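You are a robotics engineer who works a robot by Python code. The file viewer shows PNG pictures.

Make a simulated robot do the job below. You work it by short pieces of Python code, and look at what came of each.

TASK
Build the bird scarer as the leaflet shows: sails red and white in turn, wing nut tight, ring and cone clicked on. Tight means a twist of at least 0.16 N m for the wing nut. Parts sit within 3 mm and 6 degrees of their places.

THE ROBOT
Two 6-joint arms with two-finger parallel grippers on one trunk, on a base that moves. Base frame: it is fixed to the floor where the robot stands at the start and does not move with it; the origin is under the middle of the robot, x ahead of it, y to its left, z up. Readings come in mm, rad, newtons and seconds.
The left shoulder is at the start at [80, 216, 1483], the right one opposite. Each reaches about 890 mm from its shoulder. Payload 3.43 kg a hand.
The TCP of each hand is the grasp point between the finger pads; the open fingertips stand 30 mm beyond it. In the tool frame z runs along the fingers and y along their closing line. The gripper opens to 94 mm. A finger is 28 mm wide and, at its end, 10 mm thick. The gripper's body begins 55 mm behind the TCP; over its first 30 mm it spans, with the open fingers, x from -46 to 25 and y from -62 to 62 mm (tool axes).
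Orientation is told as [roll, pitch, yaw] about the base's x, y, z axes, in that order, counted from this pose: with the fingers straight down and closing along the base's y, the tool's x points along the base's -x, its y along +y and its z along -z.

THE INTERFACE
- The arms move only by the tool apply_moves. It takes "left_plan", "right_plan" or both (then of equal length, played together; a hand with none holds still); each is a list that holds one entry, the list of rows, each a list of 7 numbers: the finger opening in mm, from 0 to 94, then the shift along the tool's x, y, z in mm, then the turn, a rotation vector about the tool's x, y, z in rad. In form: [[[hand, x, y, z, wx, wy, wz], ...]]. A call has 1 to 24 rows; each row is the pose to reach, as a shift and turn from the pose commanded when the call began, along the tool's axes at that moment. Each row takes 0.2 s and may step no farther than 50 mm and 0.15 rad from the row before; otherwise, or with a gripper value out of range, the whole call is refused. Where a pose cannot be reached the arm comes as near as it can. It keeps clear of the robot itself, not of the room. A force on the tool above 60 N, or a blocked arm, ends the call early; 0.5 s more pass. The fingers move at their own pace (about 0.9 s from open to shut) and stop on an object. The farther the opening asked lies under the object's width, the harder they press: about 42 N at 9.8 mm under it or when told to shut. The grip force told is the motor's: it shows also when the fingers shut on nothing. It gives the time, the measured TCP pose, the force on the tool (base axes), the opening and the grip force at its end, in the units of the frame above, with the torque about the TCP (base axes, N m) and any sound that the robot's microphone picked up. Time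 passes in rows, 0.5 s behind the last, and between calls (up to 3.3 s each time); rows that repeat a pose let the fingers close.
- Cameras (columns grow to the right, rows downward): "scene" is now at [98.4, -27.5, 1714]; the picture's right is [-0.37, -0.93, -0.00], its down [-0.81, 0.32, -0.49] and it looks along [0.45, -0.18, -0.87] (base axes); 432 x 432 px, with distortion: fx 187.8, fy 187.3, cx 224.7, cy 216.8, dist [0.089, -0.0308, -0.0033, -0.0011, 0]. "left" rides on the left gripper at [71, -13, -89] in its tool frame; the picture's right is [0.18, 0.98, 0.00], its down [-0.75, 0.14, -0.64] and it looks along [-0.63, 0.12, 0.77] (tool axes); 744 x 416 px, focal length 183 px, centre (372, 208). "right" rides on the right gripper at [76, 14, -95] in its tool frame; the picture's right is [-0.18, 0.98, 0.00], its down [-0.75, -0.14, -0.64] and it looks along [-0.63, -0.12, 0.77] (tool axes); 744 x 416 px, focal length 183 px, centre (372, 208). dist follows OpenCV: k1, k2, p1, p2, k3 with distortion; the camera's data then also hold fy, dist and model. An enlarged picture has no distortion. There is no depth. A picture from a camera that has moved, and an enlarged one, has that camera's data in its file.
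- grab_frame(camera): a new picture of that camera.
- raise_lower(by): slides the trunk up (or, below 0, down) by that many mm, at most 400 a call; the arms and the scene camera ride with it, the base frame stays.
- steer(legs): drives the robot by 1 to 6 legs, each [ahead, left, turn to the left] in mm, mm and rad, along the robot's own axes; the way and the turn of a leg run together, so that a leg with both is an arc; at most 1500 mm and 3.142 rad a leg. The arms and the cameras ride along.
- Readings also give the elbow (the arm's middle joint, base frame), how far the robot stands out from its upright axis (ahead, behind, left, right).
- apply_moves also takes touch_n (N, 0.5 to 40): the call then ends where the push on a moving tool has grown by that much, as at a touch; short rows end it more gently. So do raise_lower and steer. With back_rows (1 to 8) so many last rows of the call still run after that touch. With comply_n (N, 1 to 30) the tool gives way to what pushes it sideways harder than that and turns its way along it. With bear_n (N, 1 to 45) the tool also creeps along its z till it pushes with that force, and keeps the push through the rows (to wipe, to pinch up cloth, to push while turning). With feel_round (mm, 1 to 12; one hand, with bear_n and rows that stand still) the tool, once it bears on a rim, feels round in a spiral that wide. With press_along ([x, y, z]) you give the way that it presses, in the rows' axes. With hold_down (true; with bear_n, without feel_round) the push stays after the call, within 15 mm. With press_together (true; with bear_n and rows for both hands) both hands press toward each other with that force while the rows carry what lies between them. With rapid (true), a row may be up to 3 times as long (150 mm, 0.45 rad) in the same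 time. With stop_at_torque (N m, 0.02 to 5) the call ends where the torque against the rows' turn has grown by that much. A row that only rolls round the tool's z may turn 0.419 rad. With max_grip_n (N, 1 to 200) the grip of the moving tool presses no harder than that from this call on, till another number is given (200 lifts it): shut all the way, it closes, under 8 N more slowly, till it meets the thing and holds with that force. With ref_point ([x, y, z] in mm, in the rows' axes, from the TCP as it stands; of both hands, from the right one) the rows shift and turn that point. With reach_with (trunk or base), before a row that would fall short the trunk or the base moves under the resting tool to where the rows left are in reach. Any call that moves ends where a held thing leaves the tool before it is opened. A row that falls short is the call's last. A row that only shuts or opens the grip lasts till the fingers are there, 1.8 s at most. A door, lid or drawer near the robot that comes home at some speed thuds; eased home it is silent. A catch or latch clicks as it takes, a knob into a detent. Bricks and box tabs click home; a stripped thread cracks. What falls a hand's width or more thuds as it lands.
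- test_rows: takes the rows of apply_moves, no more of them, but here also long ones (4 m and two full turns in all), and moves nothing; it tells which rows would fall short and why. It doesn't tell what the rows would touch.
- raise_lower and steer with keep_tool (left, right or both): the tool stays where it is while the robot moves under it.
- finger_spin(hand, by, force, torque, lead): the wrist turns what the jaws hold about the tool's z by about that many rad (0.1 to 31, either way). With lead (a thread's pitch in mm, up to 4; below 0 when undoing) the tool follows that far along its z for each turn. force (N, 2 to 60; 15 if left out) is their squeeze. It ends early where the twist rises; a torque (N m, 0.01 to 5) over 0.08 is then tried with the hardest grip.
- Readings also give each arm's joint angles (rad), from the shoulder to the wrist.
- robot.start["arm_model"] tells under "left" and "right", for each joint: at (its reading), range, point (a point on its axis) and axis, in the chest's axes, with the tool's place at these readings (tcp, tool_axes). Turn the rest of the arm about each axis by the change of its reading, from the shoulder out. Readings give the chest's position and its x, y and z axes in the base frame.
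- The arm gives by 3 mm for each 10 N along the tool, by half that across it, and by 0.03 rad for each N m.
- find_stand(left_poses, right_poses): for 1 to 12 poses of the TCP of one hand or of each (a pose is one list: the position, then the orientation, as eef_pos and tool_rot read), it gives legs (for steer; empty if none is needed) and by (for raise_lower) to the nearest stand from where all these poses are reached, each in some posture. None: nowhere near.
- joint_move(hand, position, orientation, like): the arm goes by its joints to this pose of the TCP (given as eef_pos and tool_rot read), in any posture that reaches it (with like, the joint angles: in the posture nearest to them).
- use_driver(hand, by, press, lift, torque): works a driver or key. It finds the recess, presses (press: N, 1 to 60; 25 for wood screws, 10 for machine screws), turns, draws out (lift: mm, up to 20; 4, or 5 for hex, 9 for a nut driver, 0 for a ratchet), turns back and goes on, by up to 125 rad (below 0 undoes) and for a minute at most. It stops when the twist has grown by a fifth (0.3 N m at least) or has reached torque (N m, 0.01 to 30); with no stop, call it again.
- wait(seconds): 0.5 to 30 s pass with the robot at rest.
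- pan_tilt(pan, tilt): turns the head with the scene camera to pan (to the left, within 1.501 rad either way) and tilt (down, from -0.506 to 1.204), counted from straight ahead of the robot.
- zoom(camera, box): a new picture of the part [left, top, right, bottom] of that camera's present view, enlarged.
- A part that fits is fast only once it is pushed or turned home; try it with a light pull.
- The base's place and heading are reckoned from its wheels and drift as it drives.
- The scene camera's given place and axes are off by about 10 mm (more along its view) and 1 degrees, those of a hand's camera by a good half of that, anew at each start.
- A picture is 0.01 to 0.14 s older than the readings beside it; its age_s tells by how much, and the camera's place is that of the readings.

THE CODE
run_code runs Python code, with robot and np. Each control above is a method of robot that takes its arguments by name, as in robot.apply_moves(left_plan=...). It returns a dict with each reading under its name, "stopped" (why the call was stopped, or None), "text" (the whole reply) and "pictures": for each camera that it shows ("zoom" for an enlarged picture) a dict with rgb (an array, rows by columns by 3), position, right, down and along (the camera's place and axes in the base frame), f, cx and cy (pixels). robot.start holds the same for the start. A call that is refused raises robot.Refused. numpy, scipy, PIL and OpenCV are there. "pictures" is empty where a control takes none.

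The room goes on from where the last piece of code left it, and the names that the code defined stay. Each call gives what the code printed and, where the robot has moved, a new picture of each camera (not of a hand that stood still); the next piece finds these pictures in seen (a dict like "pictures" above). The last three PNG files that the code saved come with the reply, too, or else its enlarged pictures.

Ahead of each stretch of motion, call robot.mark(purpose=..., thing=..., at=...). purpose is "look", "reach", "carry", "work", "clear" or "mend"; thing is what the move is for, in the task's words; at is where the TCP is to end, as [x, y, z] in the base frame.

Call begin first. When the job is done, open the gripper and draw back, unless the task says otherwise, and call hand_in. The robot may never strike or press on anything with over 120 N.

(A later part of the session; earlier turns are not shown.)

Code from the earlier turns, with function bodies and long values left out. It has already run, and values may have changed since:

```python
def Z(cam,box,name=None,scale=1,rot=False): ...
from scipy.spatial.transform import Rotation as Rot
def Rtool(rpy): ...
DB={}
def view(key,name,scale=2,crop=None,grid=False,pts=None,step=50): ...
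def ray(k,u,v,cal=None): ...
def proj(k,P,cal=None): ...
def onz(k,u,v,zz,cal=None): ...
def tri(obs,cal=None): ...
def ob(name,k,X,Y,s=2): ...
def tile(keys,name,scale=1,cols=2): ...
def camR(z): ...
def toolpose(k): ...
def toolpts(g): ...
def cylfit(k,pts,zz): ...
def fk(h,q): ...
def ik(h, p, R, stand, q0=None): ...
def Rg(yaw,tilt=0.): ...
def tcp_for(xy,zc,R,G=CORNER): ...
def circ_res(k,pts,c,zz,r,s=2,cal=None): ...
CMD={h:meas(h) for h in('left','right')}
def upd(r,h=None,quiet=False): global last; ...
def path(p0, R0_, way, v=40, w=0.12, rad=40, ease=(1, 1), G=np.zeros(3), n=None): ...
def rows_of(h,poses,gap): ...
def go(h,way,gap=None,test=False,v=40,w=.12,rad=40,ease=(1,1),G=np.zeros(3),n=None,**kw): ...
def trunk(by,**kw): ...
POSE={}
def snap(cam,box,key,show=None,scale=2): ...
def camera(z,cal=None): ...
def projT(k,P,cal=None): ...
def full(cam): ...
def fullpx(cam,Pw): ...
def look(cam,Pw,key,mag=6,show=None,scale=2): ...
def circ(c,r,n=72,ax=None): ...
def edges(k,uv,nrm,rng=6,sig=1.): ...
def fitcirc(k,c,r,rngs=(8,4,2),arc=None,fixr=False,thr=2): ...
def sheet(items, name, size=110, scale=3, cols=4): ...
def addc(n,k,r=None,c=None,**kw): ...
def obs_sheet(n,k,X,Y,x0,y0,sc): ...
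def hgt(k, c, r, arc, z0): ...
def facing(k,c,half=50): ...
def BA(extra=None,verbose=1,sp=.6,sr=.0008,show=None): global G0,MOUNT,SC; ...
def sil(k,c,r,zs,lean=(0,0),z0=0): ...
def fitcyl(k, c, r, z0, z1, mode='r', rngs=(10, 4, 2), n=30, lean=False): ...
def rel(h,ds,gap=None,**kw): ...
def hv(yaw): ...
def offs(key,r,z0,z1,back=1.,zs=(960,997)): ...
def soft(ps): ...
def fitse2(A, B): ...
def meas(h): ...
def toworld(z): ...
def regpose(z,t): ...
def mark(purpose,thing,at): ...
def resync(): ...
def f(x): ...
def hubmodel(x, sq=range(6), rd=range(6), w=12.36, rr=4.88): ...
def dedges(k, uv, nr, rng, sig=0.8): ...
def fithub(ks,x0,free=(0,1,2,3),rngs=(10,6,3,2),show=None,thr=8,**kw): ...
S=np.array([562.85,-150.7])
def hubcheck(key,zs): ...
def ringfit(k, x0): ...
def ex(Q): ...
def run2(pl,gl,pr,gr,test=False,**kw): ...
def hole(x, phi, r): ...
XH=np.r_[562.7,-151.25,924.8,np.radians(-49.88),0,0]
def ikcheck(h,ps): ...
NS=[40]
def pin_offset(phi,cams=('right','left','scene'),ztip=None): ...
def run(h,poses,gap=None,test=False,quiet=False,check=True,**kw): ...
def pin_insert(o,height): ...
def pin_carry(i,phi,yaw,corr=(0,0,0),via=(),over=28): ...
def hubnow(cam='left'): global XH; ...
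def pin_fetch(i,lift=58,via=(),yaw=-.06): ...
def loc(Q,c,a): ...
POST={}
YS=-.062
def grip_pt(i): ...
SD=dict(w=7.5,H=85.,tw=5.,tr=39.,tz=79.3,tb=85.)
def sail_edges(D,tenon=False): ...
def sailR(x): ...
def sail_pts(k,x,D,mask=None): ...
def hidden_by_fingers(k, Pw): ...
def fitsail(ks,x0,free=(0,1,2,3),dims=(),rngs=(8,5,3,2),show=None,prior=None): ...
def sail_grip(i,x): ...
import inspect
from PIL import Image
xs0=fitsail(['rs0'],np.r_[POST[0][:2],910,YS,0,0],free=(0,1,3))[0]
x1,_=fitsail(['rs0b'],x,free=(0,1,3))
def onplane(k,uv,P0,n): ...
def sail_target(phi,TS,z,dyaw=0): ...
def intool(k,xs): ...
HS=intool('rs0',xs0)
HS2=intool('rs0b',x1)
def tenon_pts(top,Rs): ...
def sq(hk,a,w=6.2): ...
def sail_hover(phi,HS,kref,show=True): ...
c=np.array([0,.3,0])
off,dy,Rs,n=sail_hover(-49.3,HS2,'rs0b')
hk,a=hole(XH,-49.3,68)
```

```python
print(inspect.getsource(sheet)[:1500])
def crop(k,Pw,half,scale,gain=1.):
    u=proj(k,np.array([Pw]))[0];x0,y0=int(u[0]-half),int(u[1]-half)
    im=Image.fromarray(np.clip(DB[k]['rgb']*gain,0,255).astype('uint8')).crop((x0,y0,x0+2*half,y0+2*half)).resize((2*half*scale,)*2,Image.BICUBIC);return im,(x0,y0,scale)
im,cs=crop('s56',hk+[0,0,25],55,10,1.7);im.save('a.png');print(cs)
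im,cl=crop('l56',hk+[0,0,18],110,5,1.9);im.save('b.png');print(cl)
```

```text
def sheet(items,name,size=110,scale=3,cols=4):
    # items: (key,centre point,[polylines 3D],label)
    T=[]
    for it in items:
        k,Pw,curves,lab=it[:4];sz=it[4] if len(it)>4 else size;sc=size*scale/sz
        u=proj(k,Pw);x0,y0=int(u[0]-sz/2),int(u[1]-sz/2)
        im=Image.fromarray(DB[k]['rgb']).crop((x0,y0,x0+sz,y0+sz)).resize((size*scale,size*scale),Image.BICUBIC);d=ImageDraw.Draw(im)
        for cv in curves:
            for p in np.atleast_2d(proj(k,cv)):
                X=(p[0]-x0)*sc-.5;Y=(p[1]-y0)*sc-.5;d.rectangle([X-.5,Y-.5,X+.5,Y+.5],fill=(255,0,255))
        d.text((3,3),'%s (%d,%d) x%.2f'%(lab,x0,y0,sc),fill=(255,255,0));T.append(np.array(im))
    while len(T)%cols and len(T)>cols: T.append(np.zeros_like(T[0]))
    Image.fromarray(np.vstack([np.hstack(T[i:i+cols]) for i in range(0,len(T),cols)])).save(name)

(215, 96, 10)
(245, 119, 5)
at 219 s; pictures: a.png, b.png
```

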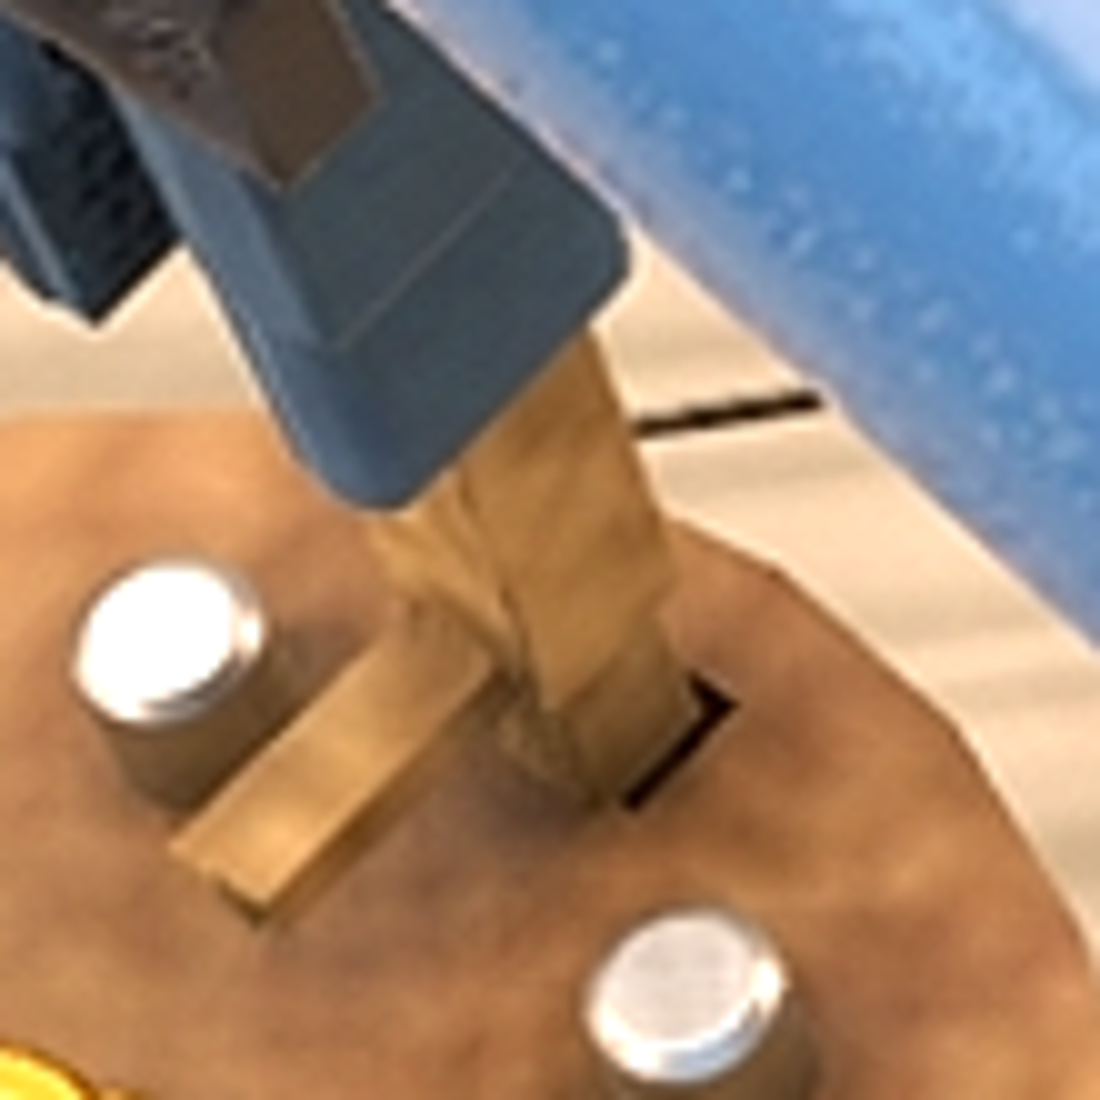

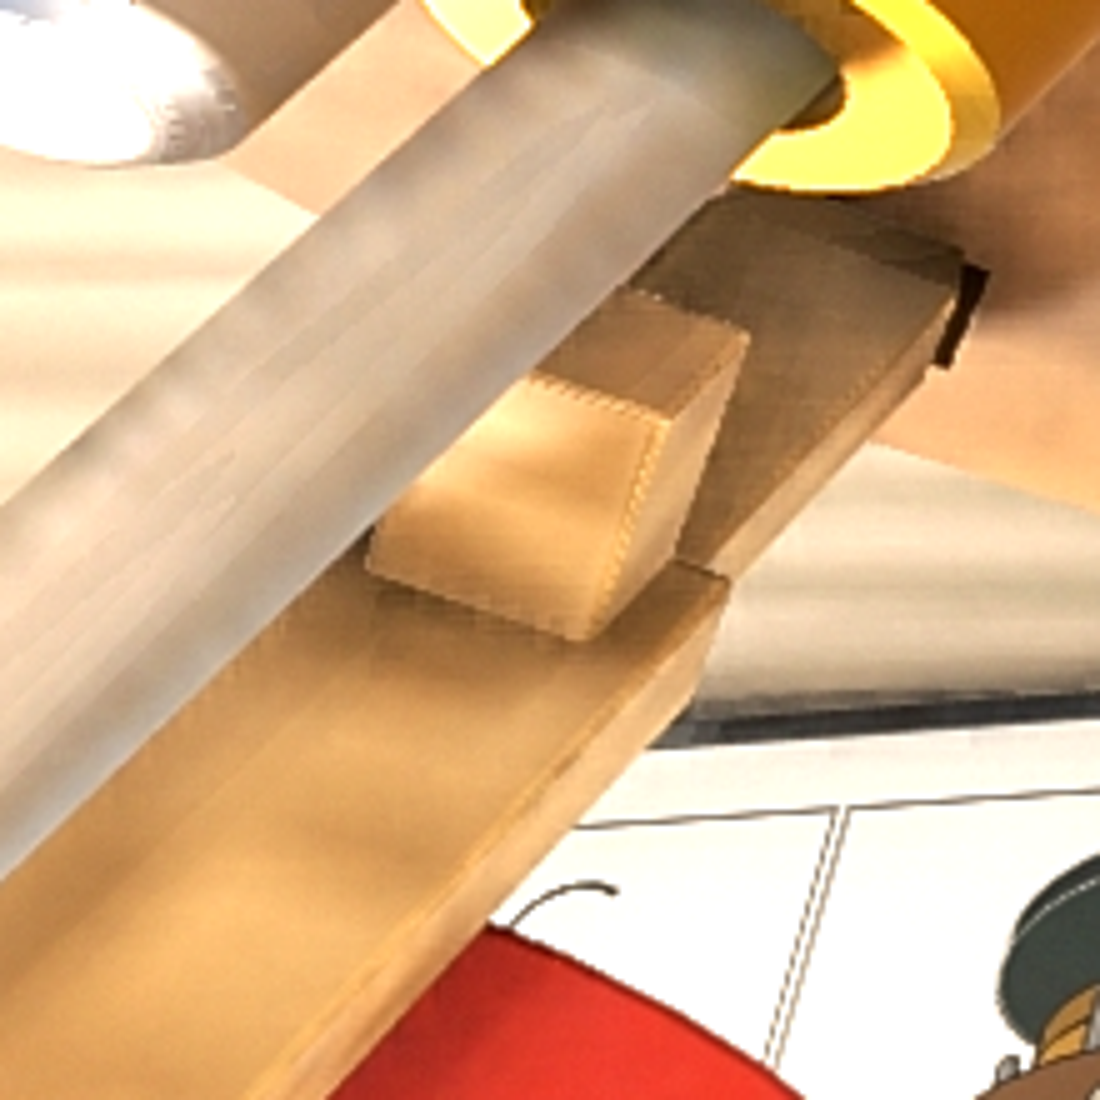

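```python
Rz=Rot.from_euler('z',a).as_matrix()
def px(c,u): return np.array(u)/c[2]+c[:2]
H=[onplane('l56',px(cl,u),np.r_[hk[:2],923.5],np.array([0,0,1.])) for u in [(990,272),(950,367),(963,253)]]
print('left',[ (Rz.T@(h-H[0])+[-6.2,6.2,0]).round(1) for h in H])
H=[onplane('s56',px(cs,u),np.r_[hk[:2],z],np.array([0,0,1.])) for u,z in [((628,812),923.5),((738,703),923.5),((595,805),926),((703,708),926),((545,710),945.5),((678,582),945.5),((260,908),951.2),((172,850),951.2)]]
o=(H[0]+H[1])/2
print('scene',[ (Rz.T@(h-o)+[0,-6.2,0]).round(1) for h in H])
```

```text
left [array([-6.2,  6.2,  0. ]), array([5.3, 6.3, 0. ]), array([-7.1,  4.7,  0. ])]
scene [array([-6.4, -5.9,  0. ]), array([ 6.4, -6.5,  0. ]), array([-8.1, -4.7,  2.5]), array([ 3.7, -5.8,  2.5]), array([-9.5, -6.4, 22. ]), array([ 5.4, -7.2, 22. ]), array([-37.1,  -3.4,  27.7]), array([-37.2,   5.8,  27.7])]
at 219 s; pictures: none, as the robot has not moved
```

```python
Rs=sailR(x1)
for nm,uv,yy in [('toe end top',(333,193),5),('toe end bot',(386,170),5),('toe root top',(562,316),5),('toe root bot',(601,291),5),('foot in',(622,296),7.85),('foot out',(736,358),7.85),('post in up',(188,556),7.85),('post out up',(318,626),7.85),('ten in',(775,220),6),('ten out',(851,265),6),('tip in',(793,215),4.7),('tip out',(849,250),4.7),('blade root',(636,426),7.85)]:
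    Q=onplane('l_s0',np.array(uv)/2,x1[:3]+Rs@[0,yy,-85],Rs[:,1]);print(nm,(Rs.T@(Q-x1[:3])).round(1))
for uv in [(932,111),(996,107),(1066,162),(1006,165)]:
    Q=onplane('l_s0',np.array(uv)/2,np.r_[x1[:2],825],np.array([0,0,1.]));print('rack hole',(Rs.T@(Q-xs0[:3])).round(1))
for uv in [(773,181),(783,260)]:
    Q=onplane('rs0b',np.array(uv)/2,np.r_[x1[:2],825],np.array([0,0,1.]));print('rack hole r',(Rs.T@(Q-xs0[:3])).round(1))
print(camera('l_s0')[0],camera('rs0b')[0],x1)
```

```text
toe end top [-37.4   5.  -76.4]
toe end bot [-37.2   5.  -82. ]
toe root top [ -9.8   5.  -78.2]
toe root bot [-10.3   5.  -83.4]
foot in [ -9.3   7.8 -83.1]
foot out [  6.1   7.8 -84.2]
post in up [ -6.5   7.8 -32.4]
post out up [  9.1   7.9 -32. ]
ten in [  -7.8    6.  -103.1]
ten out [   3.3    6.  -103.8]
tip in [  -6.7    4.7 -105.6]
tip out [   1.7    4.7 -106. ]
blade root [  7.3   7.8 -70.2]
rack hole [ -8.7  -5.5 -85. ]
rack hole [ -8.9   7.  -85. ]
rack hole [  4.    6.4 -85. ]
rack hole [  4.1  -5.3 -85. ]
rack hole r [-10.6   7.4 -85. ]
rack hole r [  1.7   7.1 -85. ]
[ 400.72  141.69 1127.09] [ 502.06 -461.66 1054.51] [ 583.93 -479.47  958.97   -0.06    0.      0.  ]
at 219 s; pictures: none, as the robot has not moved
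```

```python
SD['tr']=35.8
xl=x1.copy();Rs=sailR(x1);xl[:3]=x1[:3]+Rs@[3.0,0,0];rv=np.radians(3.)*Rs[:,1];xl[4:]=rv[:2]
HS=intool('rs0b',xl);print(HS)
def sail_fix(offtip,Rs,a,lean=1.):
    # world correction that takes the measured sail to the hole, applied to the commanded pose
    p,R=CMD['right'];Rt=Rot.from_euler('z',a).as_matrix()@Rot.from_euler('y',np.radians(lean)).as_matrix()
    dR=Rt@Rs.T;tip=p+R@(HS[0]+HS[1]@[0,0,-107]);R2=dR@R
    return tip-np.r_[offtip[:2],0]-R2@(HS[0]+HS[1]@[0,0,-107]),R2
pm,Rm=POSE[DB['r56']['pid']];Rs=Rm@HS[1]
offt=Rz@[-2.3,.3,0]
p2,R2=sail_fix(offt,Rs,a);p,R=CMD['right'];print(p2-p,np.degrees(Rot.from_matrix(R2@R.T).as_rotvec()))
Rh=Rot.from_rotvec(.5*Rot.from_matrix(R2@R.T).as_rotvec()).as_matrix()@R
ps=[((p+p2)/2+[0,0,2],Rh),(p2+[0,0,2.5],R2)]+[(p2+[0,0,-z],R2) for z in (-1,2,6,10,14,18,21,23,24)]
mark('carry','red sail',ps[-1][0])
r=run('right',ps,gap=5,touch_n=6)
snap('right',[225,0,535,173],'tmp','a.png');look('left',hole(XH,-49.3,68)[0]+[0,0,10],'tmp2',show='b.png')
```

```text
(array([-10.73,  -0.65,   0.56]), array([[-1.  , -0.  , -0.05],
       [-0.  ,  1.  ,  0.  ],
       [ 0.05,  0.  , -1.  ]]))
[-1.67  0.47 -0.24] [-1.3  -1.56  0.18]
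t 221.6 stopped: None
  right [601.6, -195.8, 1009.5] [0.004, -0.036, -0.864] F [0.6, -1.7, 3.9] T [-0.02, -0.05, -0.03] gap 19.3 42.2 q [-0.457, 0.653, 0.0, 0.965, -0.037, -1.609, 1.461]
  chest [17.6, -307.1, 1501.7] [18.2, -307.7, 0.137]
  > right joints allow a turn about the tool's z of: [1.396, -4.363]
  world [ 601.46 -196.78 1009.5 ] meas-cmd [ 0.73 -1.01  2.24] [-0.12  0.04 -0.17]
at 222 s; pictures: scene, right, a.png, b.png
```

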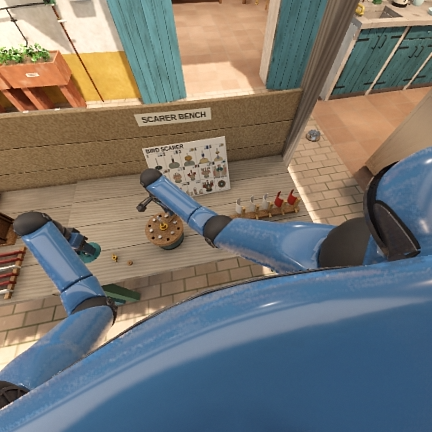

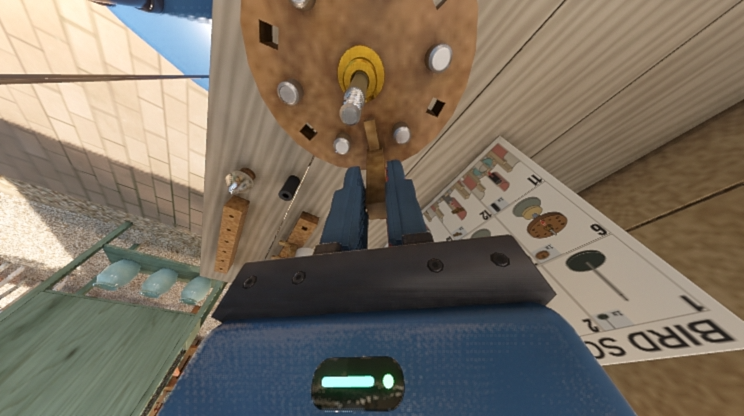

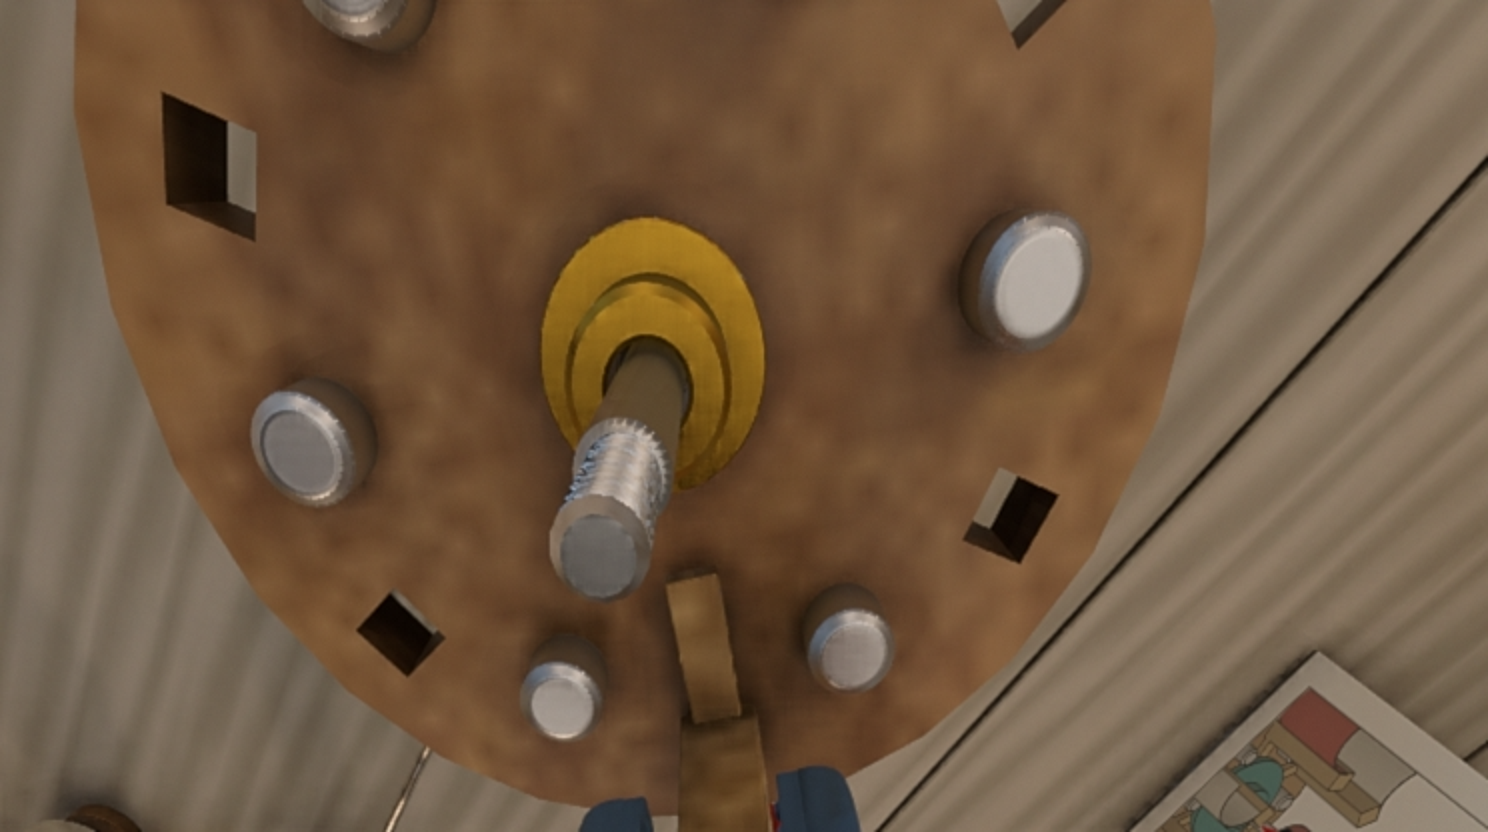

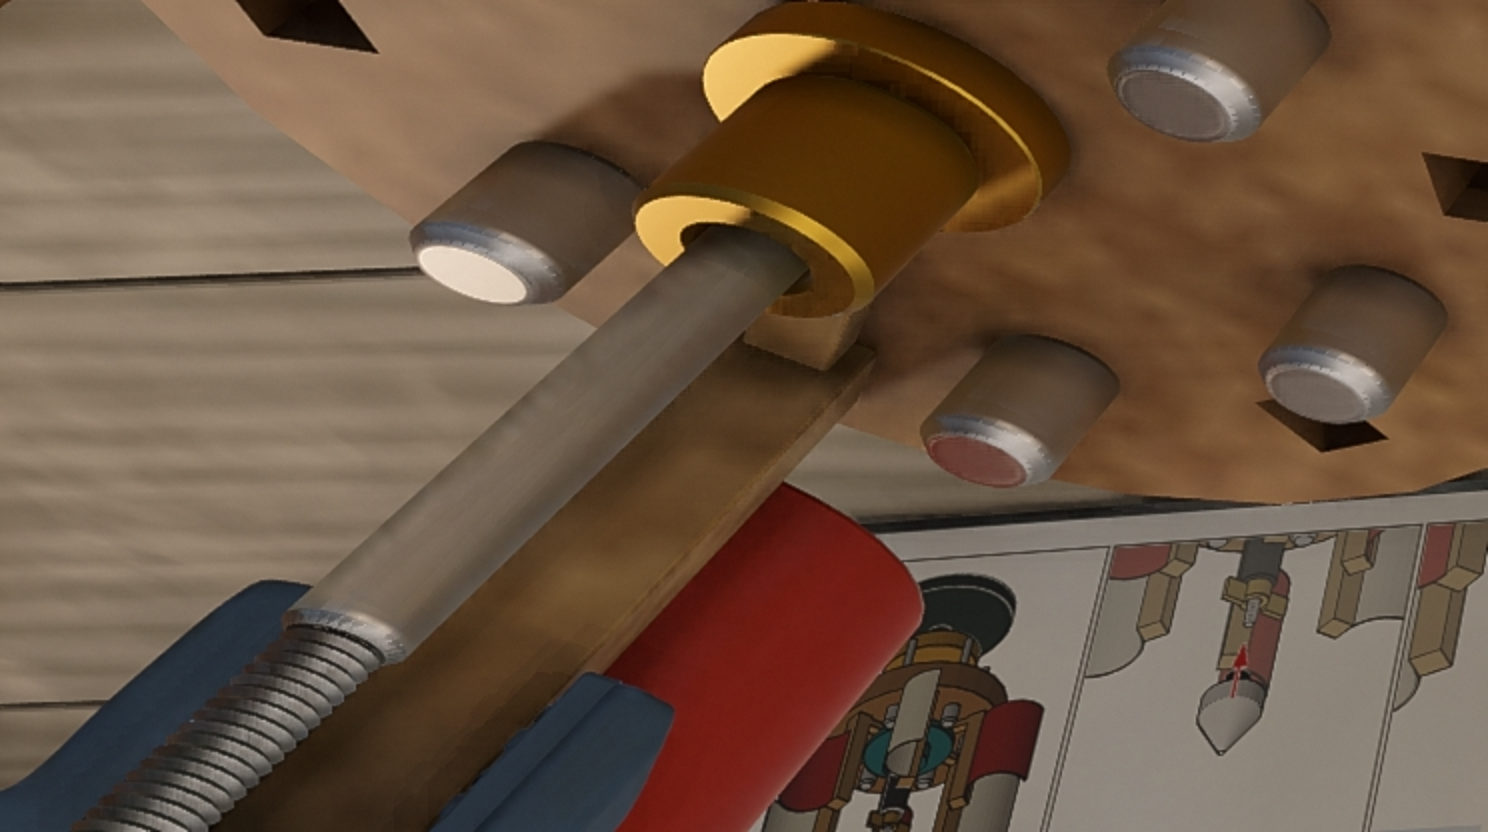

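```python
xt,_=fitsail(['rs0b'],xl,free=(0,1,3));print(intool('rs0b',xt)[0])
def to_rack(i,way,purpose='reach',thing='red sail',go=True):
    p,R=CMD['right'];g=grip_pt(i);g=np.r_[g[:2],954];Rn=Rg(YS)
    up=p-R[:,2]*42
    ps=path(p,R,[(up,R)]+way+[(g+[0,0,30],Rn),(g,Rn)],v=42,w=.13,rad=25)
    ps=[(p,R)]+soft(ps);print(len(ps));ikcheck('right',ps)
    return ps
ps=to_rack(4,[(np.array([595,-250,1055.]),Rg(-.72))])
for q in ps: print(q[0].round(0),end=' ')
mark('clear','red sail',CMD['right'][0]+[0,0,42])
print(run('right',ps,gap=34,test=True))
```

```text
sail top [ 585.17 -479.1   958.97] foot [ 580.73 -478.84  874.09] yaw -2.62 tilt [0.17 2.99] n 42 med 0.35 {}
[-8.94 -0.2   0.56]
20
ik max err 0.0 j6 min -1.89 j7 -0.49 1.46 elbow 0.96
[ 601. -196. 1007.] [ 600. -195. 1022.] [ 599. -204. 1047.] [ 596. -243. 1054.] [ 593. -283. 1051.] [ 590. -324. 1045.] [ 587. -364. 1040.] [ 585. -405. 1034.] [ 582. -445. 1029.] [ 579. -486. 1023.] [ 577. -526. 1018.] [ 574. -567. 1012.] [ 571. -607. 1007.] [ 569. -648. 1002.] [ 566. -688.  996.] [ 563. -729.  991.] [ 561. -768.  984.] [ 560. -779.  964.] [ 560. -779.  957.] [ 560. -779.  954.] 20 rows: every row is in reach
{'stopped': None, 'text': 'every row is in reach', 'every row is in reach': '', 'pictures': {}}
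at 222 s; pictures: scene
```

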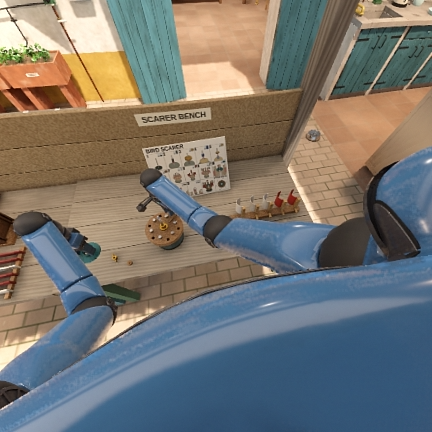

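```python
def to_rack(i,way,zup=52):
    p,R=CMD['right'];g=grip_pt(i)+1.0*hv(YS);g=np.r_[g[:2],954];Rn=Rg(YS)
    up=p-R[:,2]*zup
    ps=path(p,R,[(up,R)]+way+[(g+[0,0,30],Rn),(g,Rn)],v=42,w=.13,rad=18)
    ps=[(p,R)]+soft(ps);print(len(ps));ikcheck('right',ps)
    return ps
ps=to_rack(4,[(np.array([595,-250,1058.]),Rg(-.72))])
print([q[0].round(0) for q in ps[:5]])
mark('reach','red sail',ps[-1][0]-[0,0,44])
r=run('right',ps,gap=34)
def rack_fit(i):
    k='rh%d'%i;snap('right',[320,100,440,200],k)
    x0=np.r_[POST[i][:2]+1.5*hv(YS),910,YS,xl[4:]]
    x,_=fitsail([k],x0,free=(0,1,3),show='a.png');return x
xr=rack_fit(4)
look('left',np.r_[S,960],'tmp',mag=2.5,show='b.png')
```

```text
20
ik max err 0.0 j6 min -1.9 j7 -0.49 1.46 elbow 0.96
[array([ 601., -196., 1007.]), array([ 600., -195., 1022.]), array([ 599., -197., 1051.]), array([ 596., -234., 1058.]), array([ 593., -275., 1054.])]
t 227.0 stopped: None
  right [560.6, -779.0, 953.7] [-0.006, 0.001, -0.063] F [0.4, -0.3, 0.4] T [0.0, 0.02, 0.02] gap 34.1 0.0 q [0.695, 0.454, 0.0, 1.126, -0.003, -1.576, -0.49]
  chest [17.5, -306.3, 1501.4] [18.1, -307.7, 0.137]
  > right joints allow a turn about the tool's z of: [3.491, -2.443]
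  world [ 562.29 -780.11  953.7 ] meas-cmd [ 1.09 -1.3  -0.3 ] [-0.34  0.08  0.12]
Traceback (most recent call last):
  File "code106", line 16, in <module>
    xr=rack_fit(4)
  File "code106", line 14, in rack_fit
    x0=np.r_[POST[i][:2]+1.5*hv(YS),910,YS,xl[4:]]
             ~~~~~~~~~~~^~~~~~~~~~~
ValueError: operands could not be broadcast together with shapes (2,) (3,)
at 227 s; pictures: scene, right, 490_zoom.png
```

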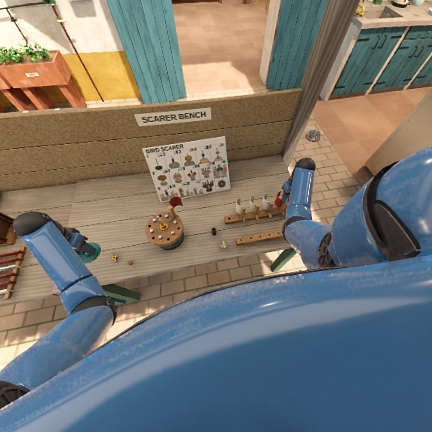

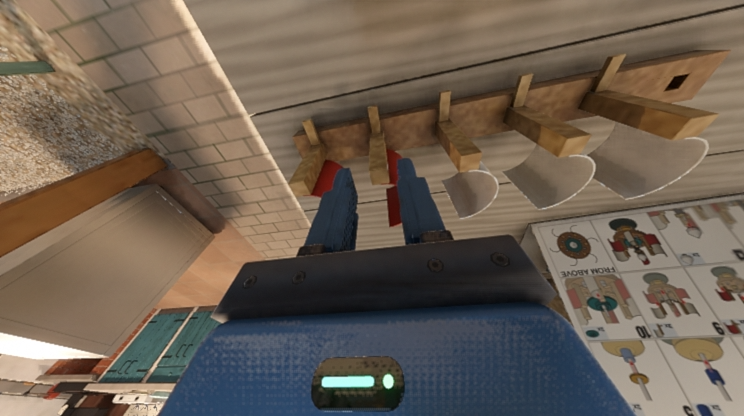

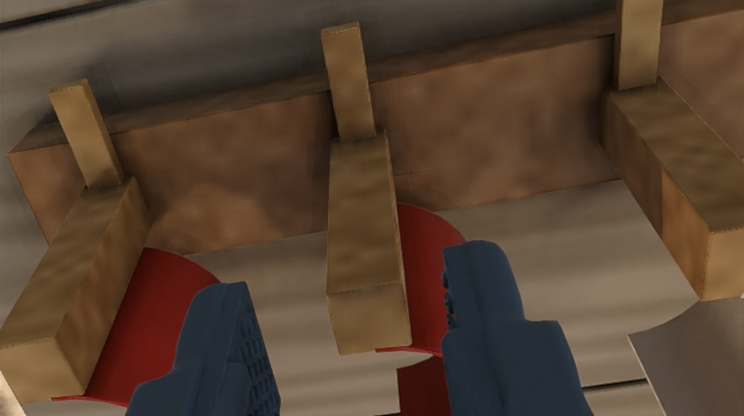

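```python
def rack_fit(i,free=(0,1,3,4,5)):
    k='rh%d'%i;snap('right',[320,100,440,200],k)
    x0=np.r_[POST[i][:2]+.5*hv(YS)[:2],910,YS,xl[4:]]
    x,_=fitsail([k],x0,free=free,show='a.png');return x
xr=rack_fit(4)
for i in (1,2,3):
    look('right',POST[i]-[0,0,45],'rw%d'%i,mag=4);fitsail(['rw%d'%i],np.r_[POST[i][:2],910,YS,xl[4:]],free=(0,1,2,3,4,5),dims=('tr',))
look('left',np.r_[S,960],'tmp',mag=2.5,show='b.png')
snap('right',[520,195,744,320],'tmp2');Image.fromarray(DB['tmp2']['rgb'][::-1,::-1]).resize((1488,832),Image.LANCZOS).save('c.png')
```

```text
sail top [ 567.66 -779.02  910.  ] foot [ 564.56 -779.16  825.06] yaw -3.12 tilt [-0.1   2.09] n 63 med 0.18 {}
code89:30: RuntimeWarning: invalid value encountered in divide
  Pn,Tn,sl=sail_pts(k,x,D);uv=proj(k,Pn);tg=proj(k,Pn+.1*Tn)-uv;nr=np.c_[tg[:,1],-tg[:,0]];nr/=np.linalg.norm(nr,axis=1)[:,None]
sail top [ 581.82 -554.28  909.96] foot [ 577.38 -554.04  825.08] yaw -3.55 tilt [0.16 2.99] n 11 med 0.77 {'tr': np.float64(3.220681129463114e+17)}
sail top [ 577.2  -629.6   909.99] foot [ 572.76 -629.34  825.11] yaw -3.55 tilt [0.17 2.99] n 10 med 0.91 {'tr': np.float64(8.843885620084571e+17)}
sail top [ 572.27 -704.29  910.  ] foot [ 567.86 -704.18  825.11] yaw -3.55 tilt [0.08 2.97] n 8 med 0.59 {'tr': np.float64(-2.50098526723779e+17)}
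at 227 s; pictures: a.png, b.png, c.png
```

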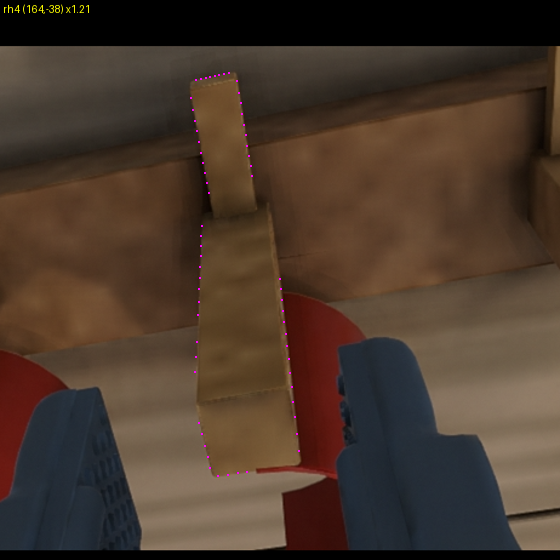

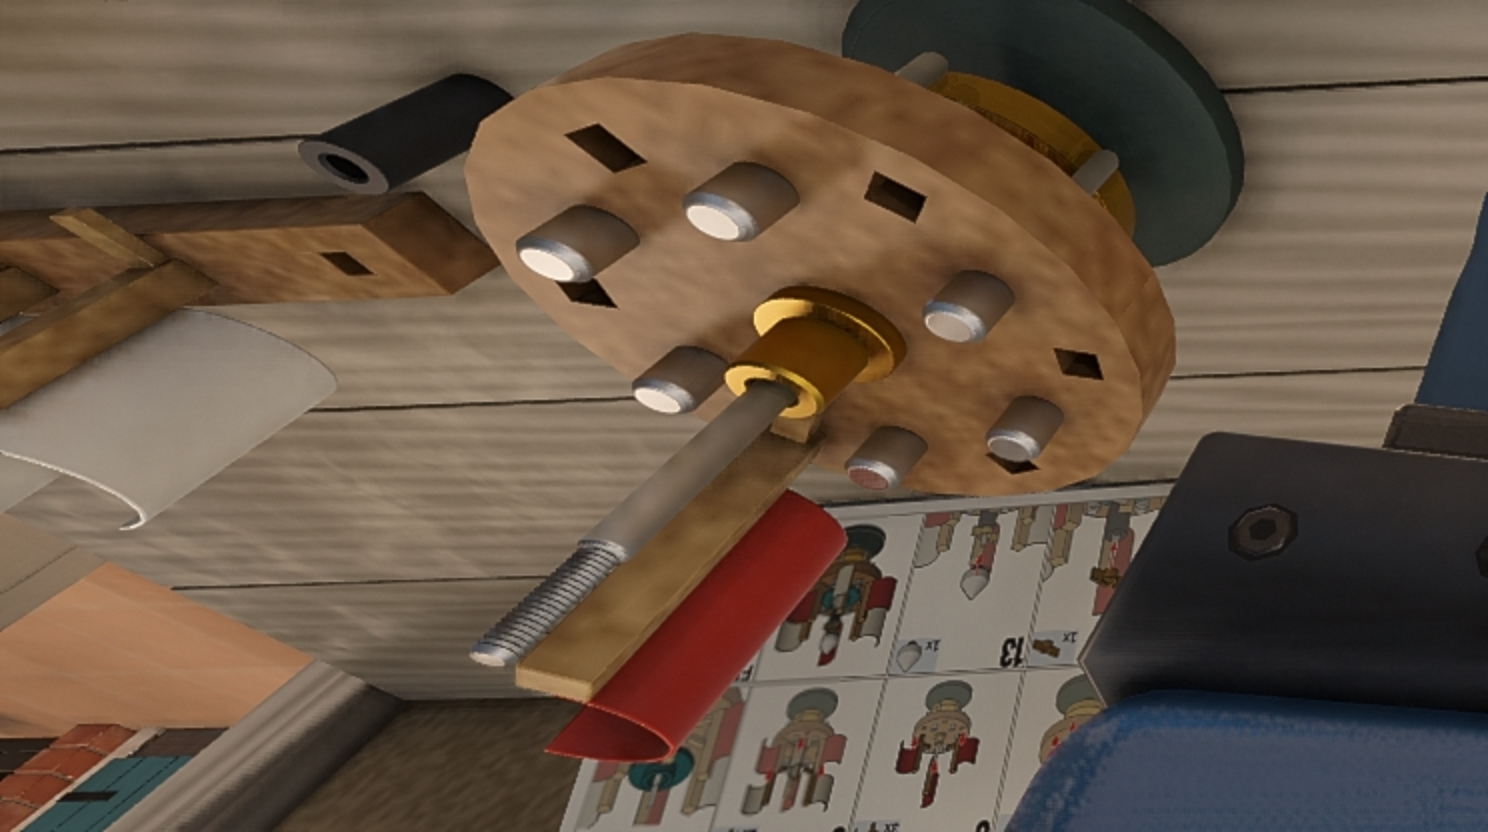

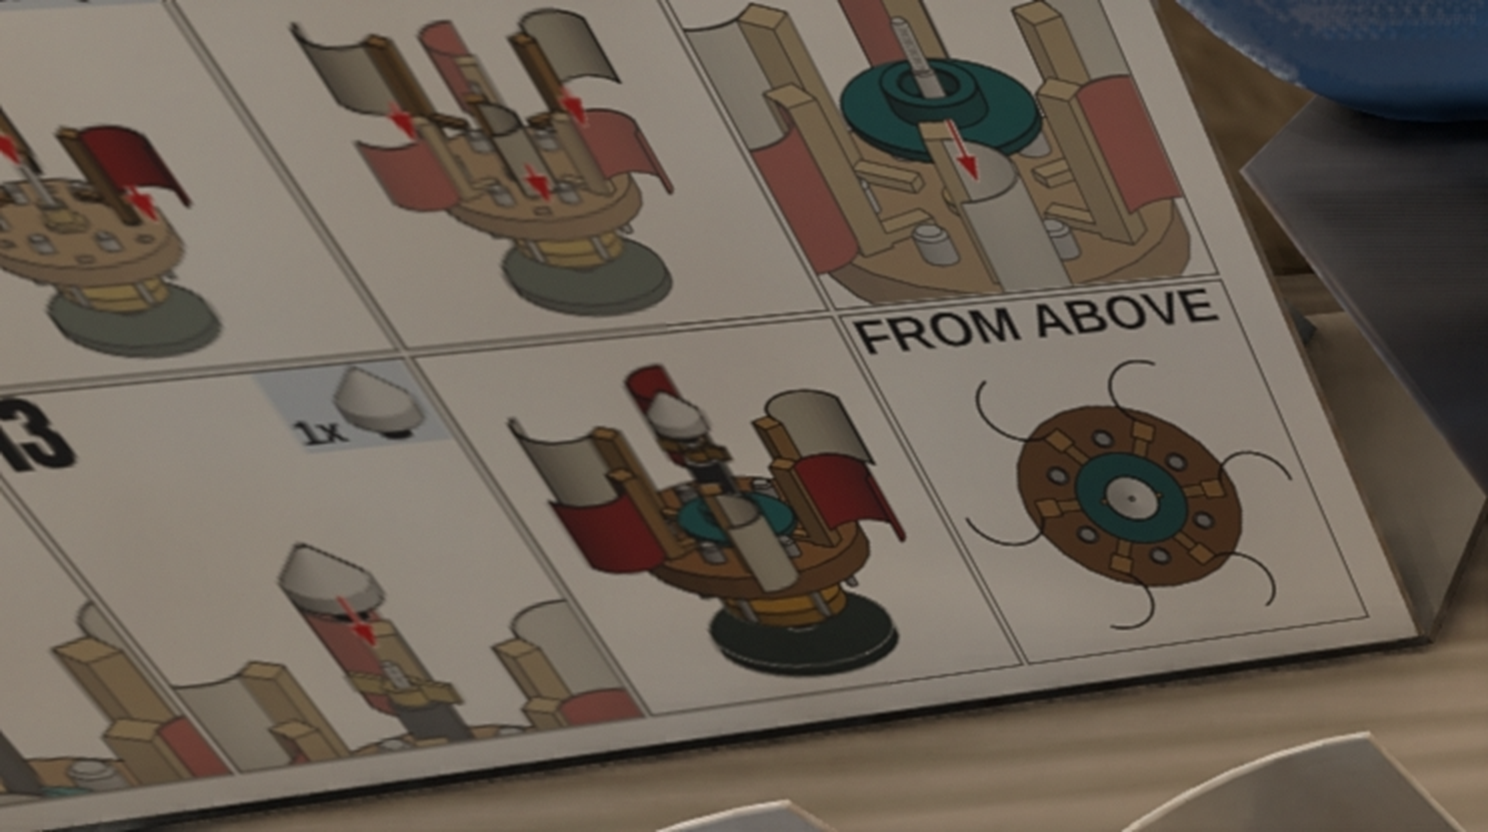

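```python
def tip_tool(HS): return HS[0]+HS[1]@[0,0,-107]
x=xl.copy();x[4:]=xr[4:];xt,_=fitsail(['rs0b'],x,free=(0,1,3));print('sail0 tip',tip_tool(intool('rs0b',xt)))
def sail_grip(i,x,off=9.3):
    z=full('right');p,R=POSE[z['pid']];err=p-CMD['right'][0]
    g=np.r_[x[:2],910]-off*hv(x[3])-.7*err;Rn=Rg(x[3])
    print('err',err)
    ps=soft(path(*CMD['right'],[(np.r_[g[:2],CMD['right'][0][2]-12],Rn),(g,Rn)],v=14,rad=8))
    run('right',ps+[ps[-1]],gap=[34]*len(ps)+[5])
    k='rs%d'%i;snap('right',[315,110,439,215],k)
    xx=fitsail([k],x,free=(0,1,3,4),show='a.png')[0];H=intool(k,xx);print('top',H[0],'tip',tip_tool(H))
    A=DB['rs0b']['rgb'].astype(float);B=DB[k]['rgb'].astype(float)
    Image.fromarray(np.dstack([A[...,0],B[...,0],B[...,0]]).astype('uint8')).resize((1116,624),Image.LANCZOS).save('b.png')
    return xx,H
xx,HS=sail_grip(4,xr)
```

```text
sail top [ 585.52 -479.14  958.97] foot [ 582.42 -479.29  874.03] yaw -3.16 tilt [-0.1   2.09] n 47 med 0.37 {}
sail0 tip [ -5.3   -0.85 107.48]
err [ 0.71 -1.56 -0.75]
t 229.3 stopped: None
  right [556.1, -778.0, 909.2] [0.002, -0.002, -0.058] F [-0.3, -0.6, -0.3] T [-0.02, -0.01, 0.01] gap 19.2 41.7 q [0.698, 0.471, 0.0, 0.96, 0.003, -1.429, -0.504]
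  chest [17.6, -306.6, 1501.4] [18.2, -307.7, 0.137]
  > right joints allow a turn about the tool's z of: [3.491, -2.443]
  world [ 557.79 -779.12  909.2 ] meas-cmd [-0.09 -1.7  -1.32] [ 0.11 -0.12 -0.02]
sail top [ 566.44 -779.15  910.  ] foot [ 563.34 -779.18  825.06] yaw -3.8 tilt [-0.02  2.09] n 44 med 0.2 {}
top [-9.26  0.44 -1.12] tip [ -5.16  -0.03 105.8 ]
at 229 s; pictures: scene, right, a.png, b.png
```

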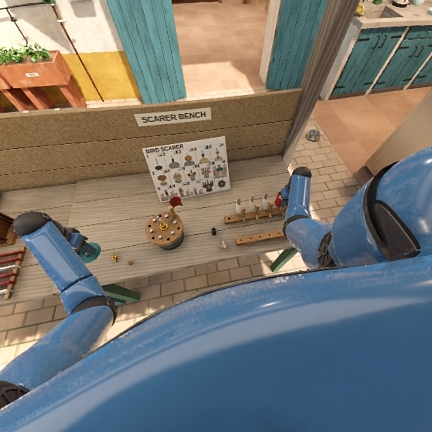

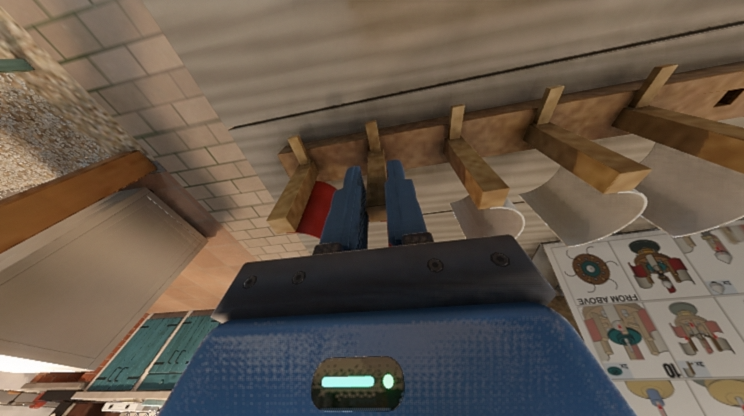

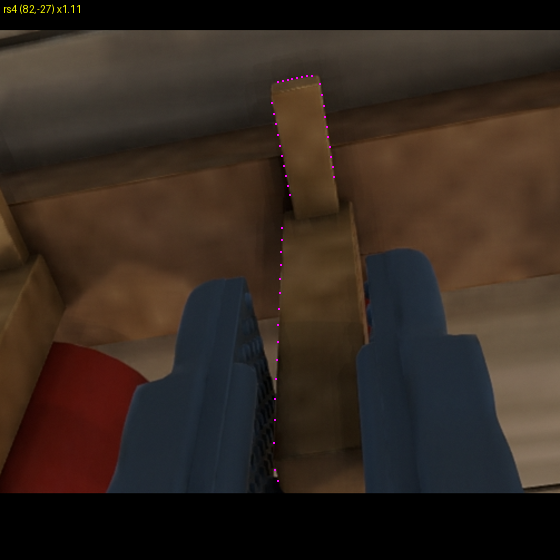

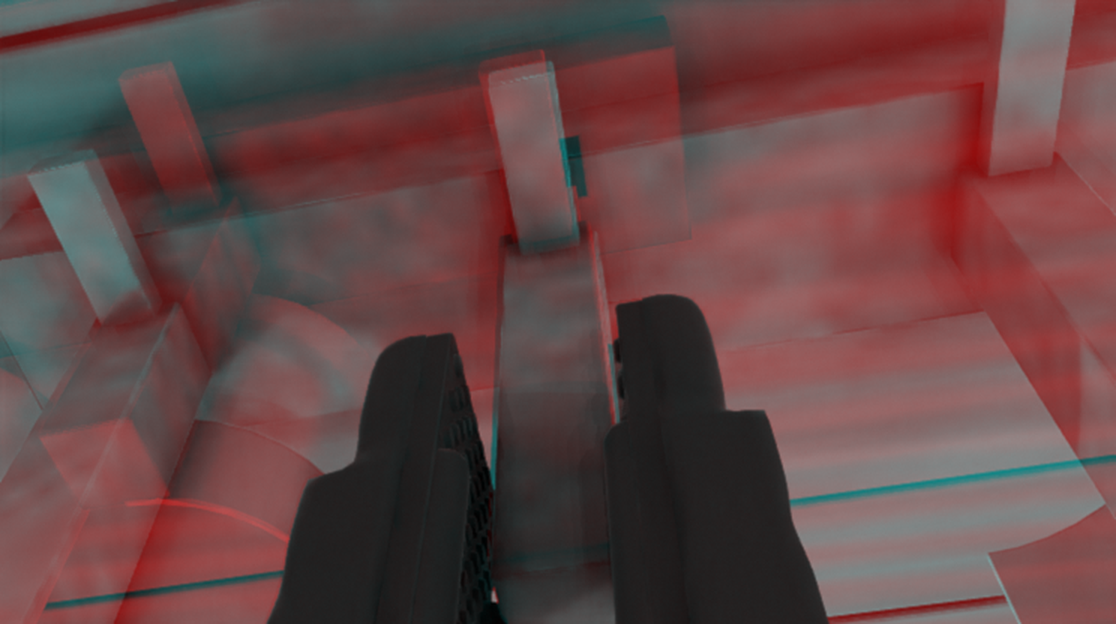

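```python
def sail_pose(phi,HS,h=4.5,lean=.8):
    hl,a=hole(XH,phi,68);Rt=Rot.from_euler('z',a).as_matrix()@Rot.from_euler('y',np.radians(lean)).as_matrix()
    R=Rt@HS[1].T;return hl+[0,0,h]-R@tip_tool(HS),R
def sail_cloud():
    Q=[[sx*8,sy*8,z] for sx in(-1,1) for sy in(-1,1) for z in np.linspace(0,-85,12)]+[[sx*6,sy*6,z] for sx in(-1,1) for sy in(-1,1) for z in (-92,-100,-107)]
    Q+=[[x,sy*5,z] for x in np.linspace(-8,-36,5) for sy in(-1,1) for z in(-79,-85)]
    Q+=[[37-29*np.cos(t),29*np.sin(t),z] for t in np.linspace(0,np.pi,13) for z in np.linspace(0,-71,10)]
    return np.array(Q,float)
SC=sail_cloud()
FC=np.array([[x,sy*y,z] for x in(-14,0,14) for sy in(-1,1) for y,z in[(10,30),(20,30),(10,10),(27,10),(32,-20),(38,-55)]]+[[x,y,-55] for x in np.linspace(-46,25,6) for y in np.linspace(-62,62,9)],float)
from scipy.spatial import cKDTree
placed=[-49.3];inrack=[1,2,3,5]
def obstacles():
    O={}
    for ph in placed:
        hl,a=hole(XH,ph,68);O['sail%d'%ph]=SC@(Rot.from_euler('z',a)*Rot.from_euler('y',.04)).as_matrix().T+hl+[0,0,85]
    for i in inrack: O['rack%d'%i]=SC@Rot.from_euler('z',YS).as_matrix().T+np.r_[POST[i][:2],910]
    O['shaft']=np.vstack([circ(np.r_[S,z],5) for z in np.linspace(950,1029.4,20)]+[circ(np.r_[S,952],12)])
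    O['pins']=np.vstack([circ(hole(XH,ph,56)[0]+[0,0,z],8) for ph in range(40,400,60) for z in (8,16.5)])
    O['hub']=np.vstack([circ(XH[:3],r) for r in (85,)])
    return {k:cKDTree(v) for k,v in O.items()}
def clear(ps,HS=None,skip=(0,0)):
    O=obstacles();best={k:(1e9,0) for k in O};qs=[CMD['right']]+list(ps)
    for i in range(skip[0],len(qs)-1-skip[1]):
        for u in (.25,.5,.75,1):
            p=qs[i][0]*(1-u)+qs[i+1][0]*u;R=(Rot.from_rotvec(u*Rot.from_matrix(qs[i+1][1]@qs[i][1].T).as_rotvec()).as_matrix())@qs[i][1]
            Q=FC if HS is None else np.vstack([FC,SC@HS[1].T+HS[0]]);Q=Q@R.T+p
            for k,T in O.items():
                d=T.query(Q)[0].min()
                if d<best[k][0]: best[k]=(round(d,1),i)
    print(best)
hubnow()
pt,Rt=sail_pose(70.7,HS);p,R=CMD['right'];print(pt)
ps=soft(path(p,R,[(p+[0,0,55],R),(np.array([520,-735,1030.]),R),(np.array([512,-290,1046.]),Rg(1.1)),(np.array([505,-200,1060.]),Rg(1.25)),(np.array([510,-102,1060.]),Rt),(np.r_[pt[:2],1060],Rt),(pt,Rt)],v=47,w=.14,rad=28))
print(len(ps));ikcheck('right',ps);clear(ps,HS)
for q in ps: print(q[0].round(0),end=' ')
```

```text
hub [ 563.96 -151.01  924.01] ang -49.28 tilt [0. 0.] n 64 med 0.21
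[ 583.01  -94.59 1034.94]
22
ik max err 0.0 j6 min -2.0 j7 -0.58 -0.44 elbow 0.65
{'sail-49': (np.float64(51.8), 21), 'rack1': (np.float64(48.5), 7), 'rack2': (np.float64(42.3), 6), 'rack3': (np.float64(24.0), 2), 'rack5': (np.float64(30.7), 0), 'shaft': (np.float64(20.1), 21), 'pins': (np.float64(9.8), 19), 'hub': (np.float64(11.6), 21)}
[ 558. -777.  927.] [ 556. -775.  958.] [ 540. -757.  997.] [ 522. -728. 1026.] [ 519. -691. 1032.] [ 518. -646. 1033.] [ 518. -600. 1035.] [ 517. -554. 1037.] [ 516. -508. 1038.] [ 515. -463. 1040.] [ 514. -417. 1041.] [ 513. -371. 1043.] [ 513. -325. 1045.] [ 511. -286. 1047.] [ 508. -241. 1054.] [ 506. -195. 1059.] [ 508. -150. 1060.] [ 519. -106. 1060.] [ 563.  -97. 1060.] [ 583.  -95. 1046.] [ 583.  -95. 1038.] [ 583.  -95. 1035.]
at 229 s; pictures: 506_zoom.png
```

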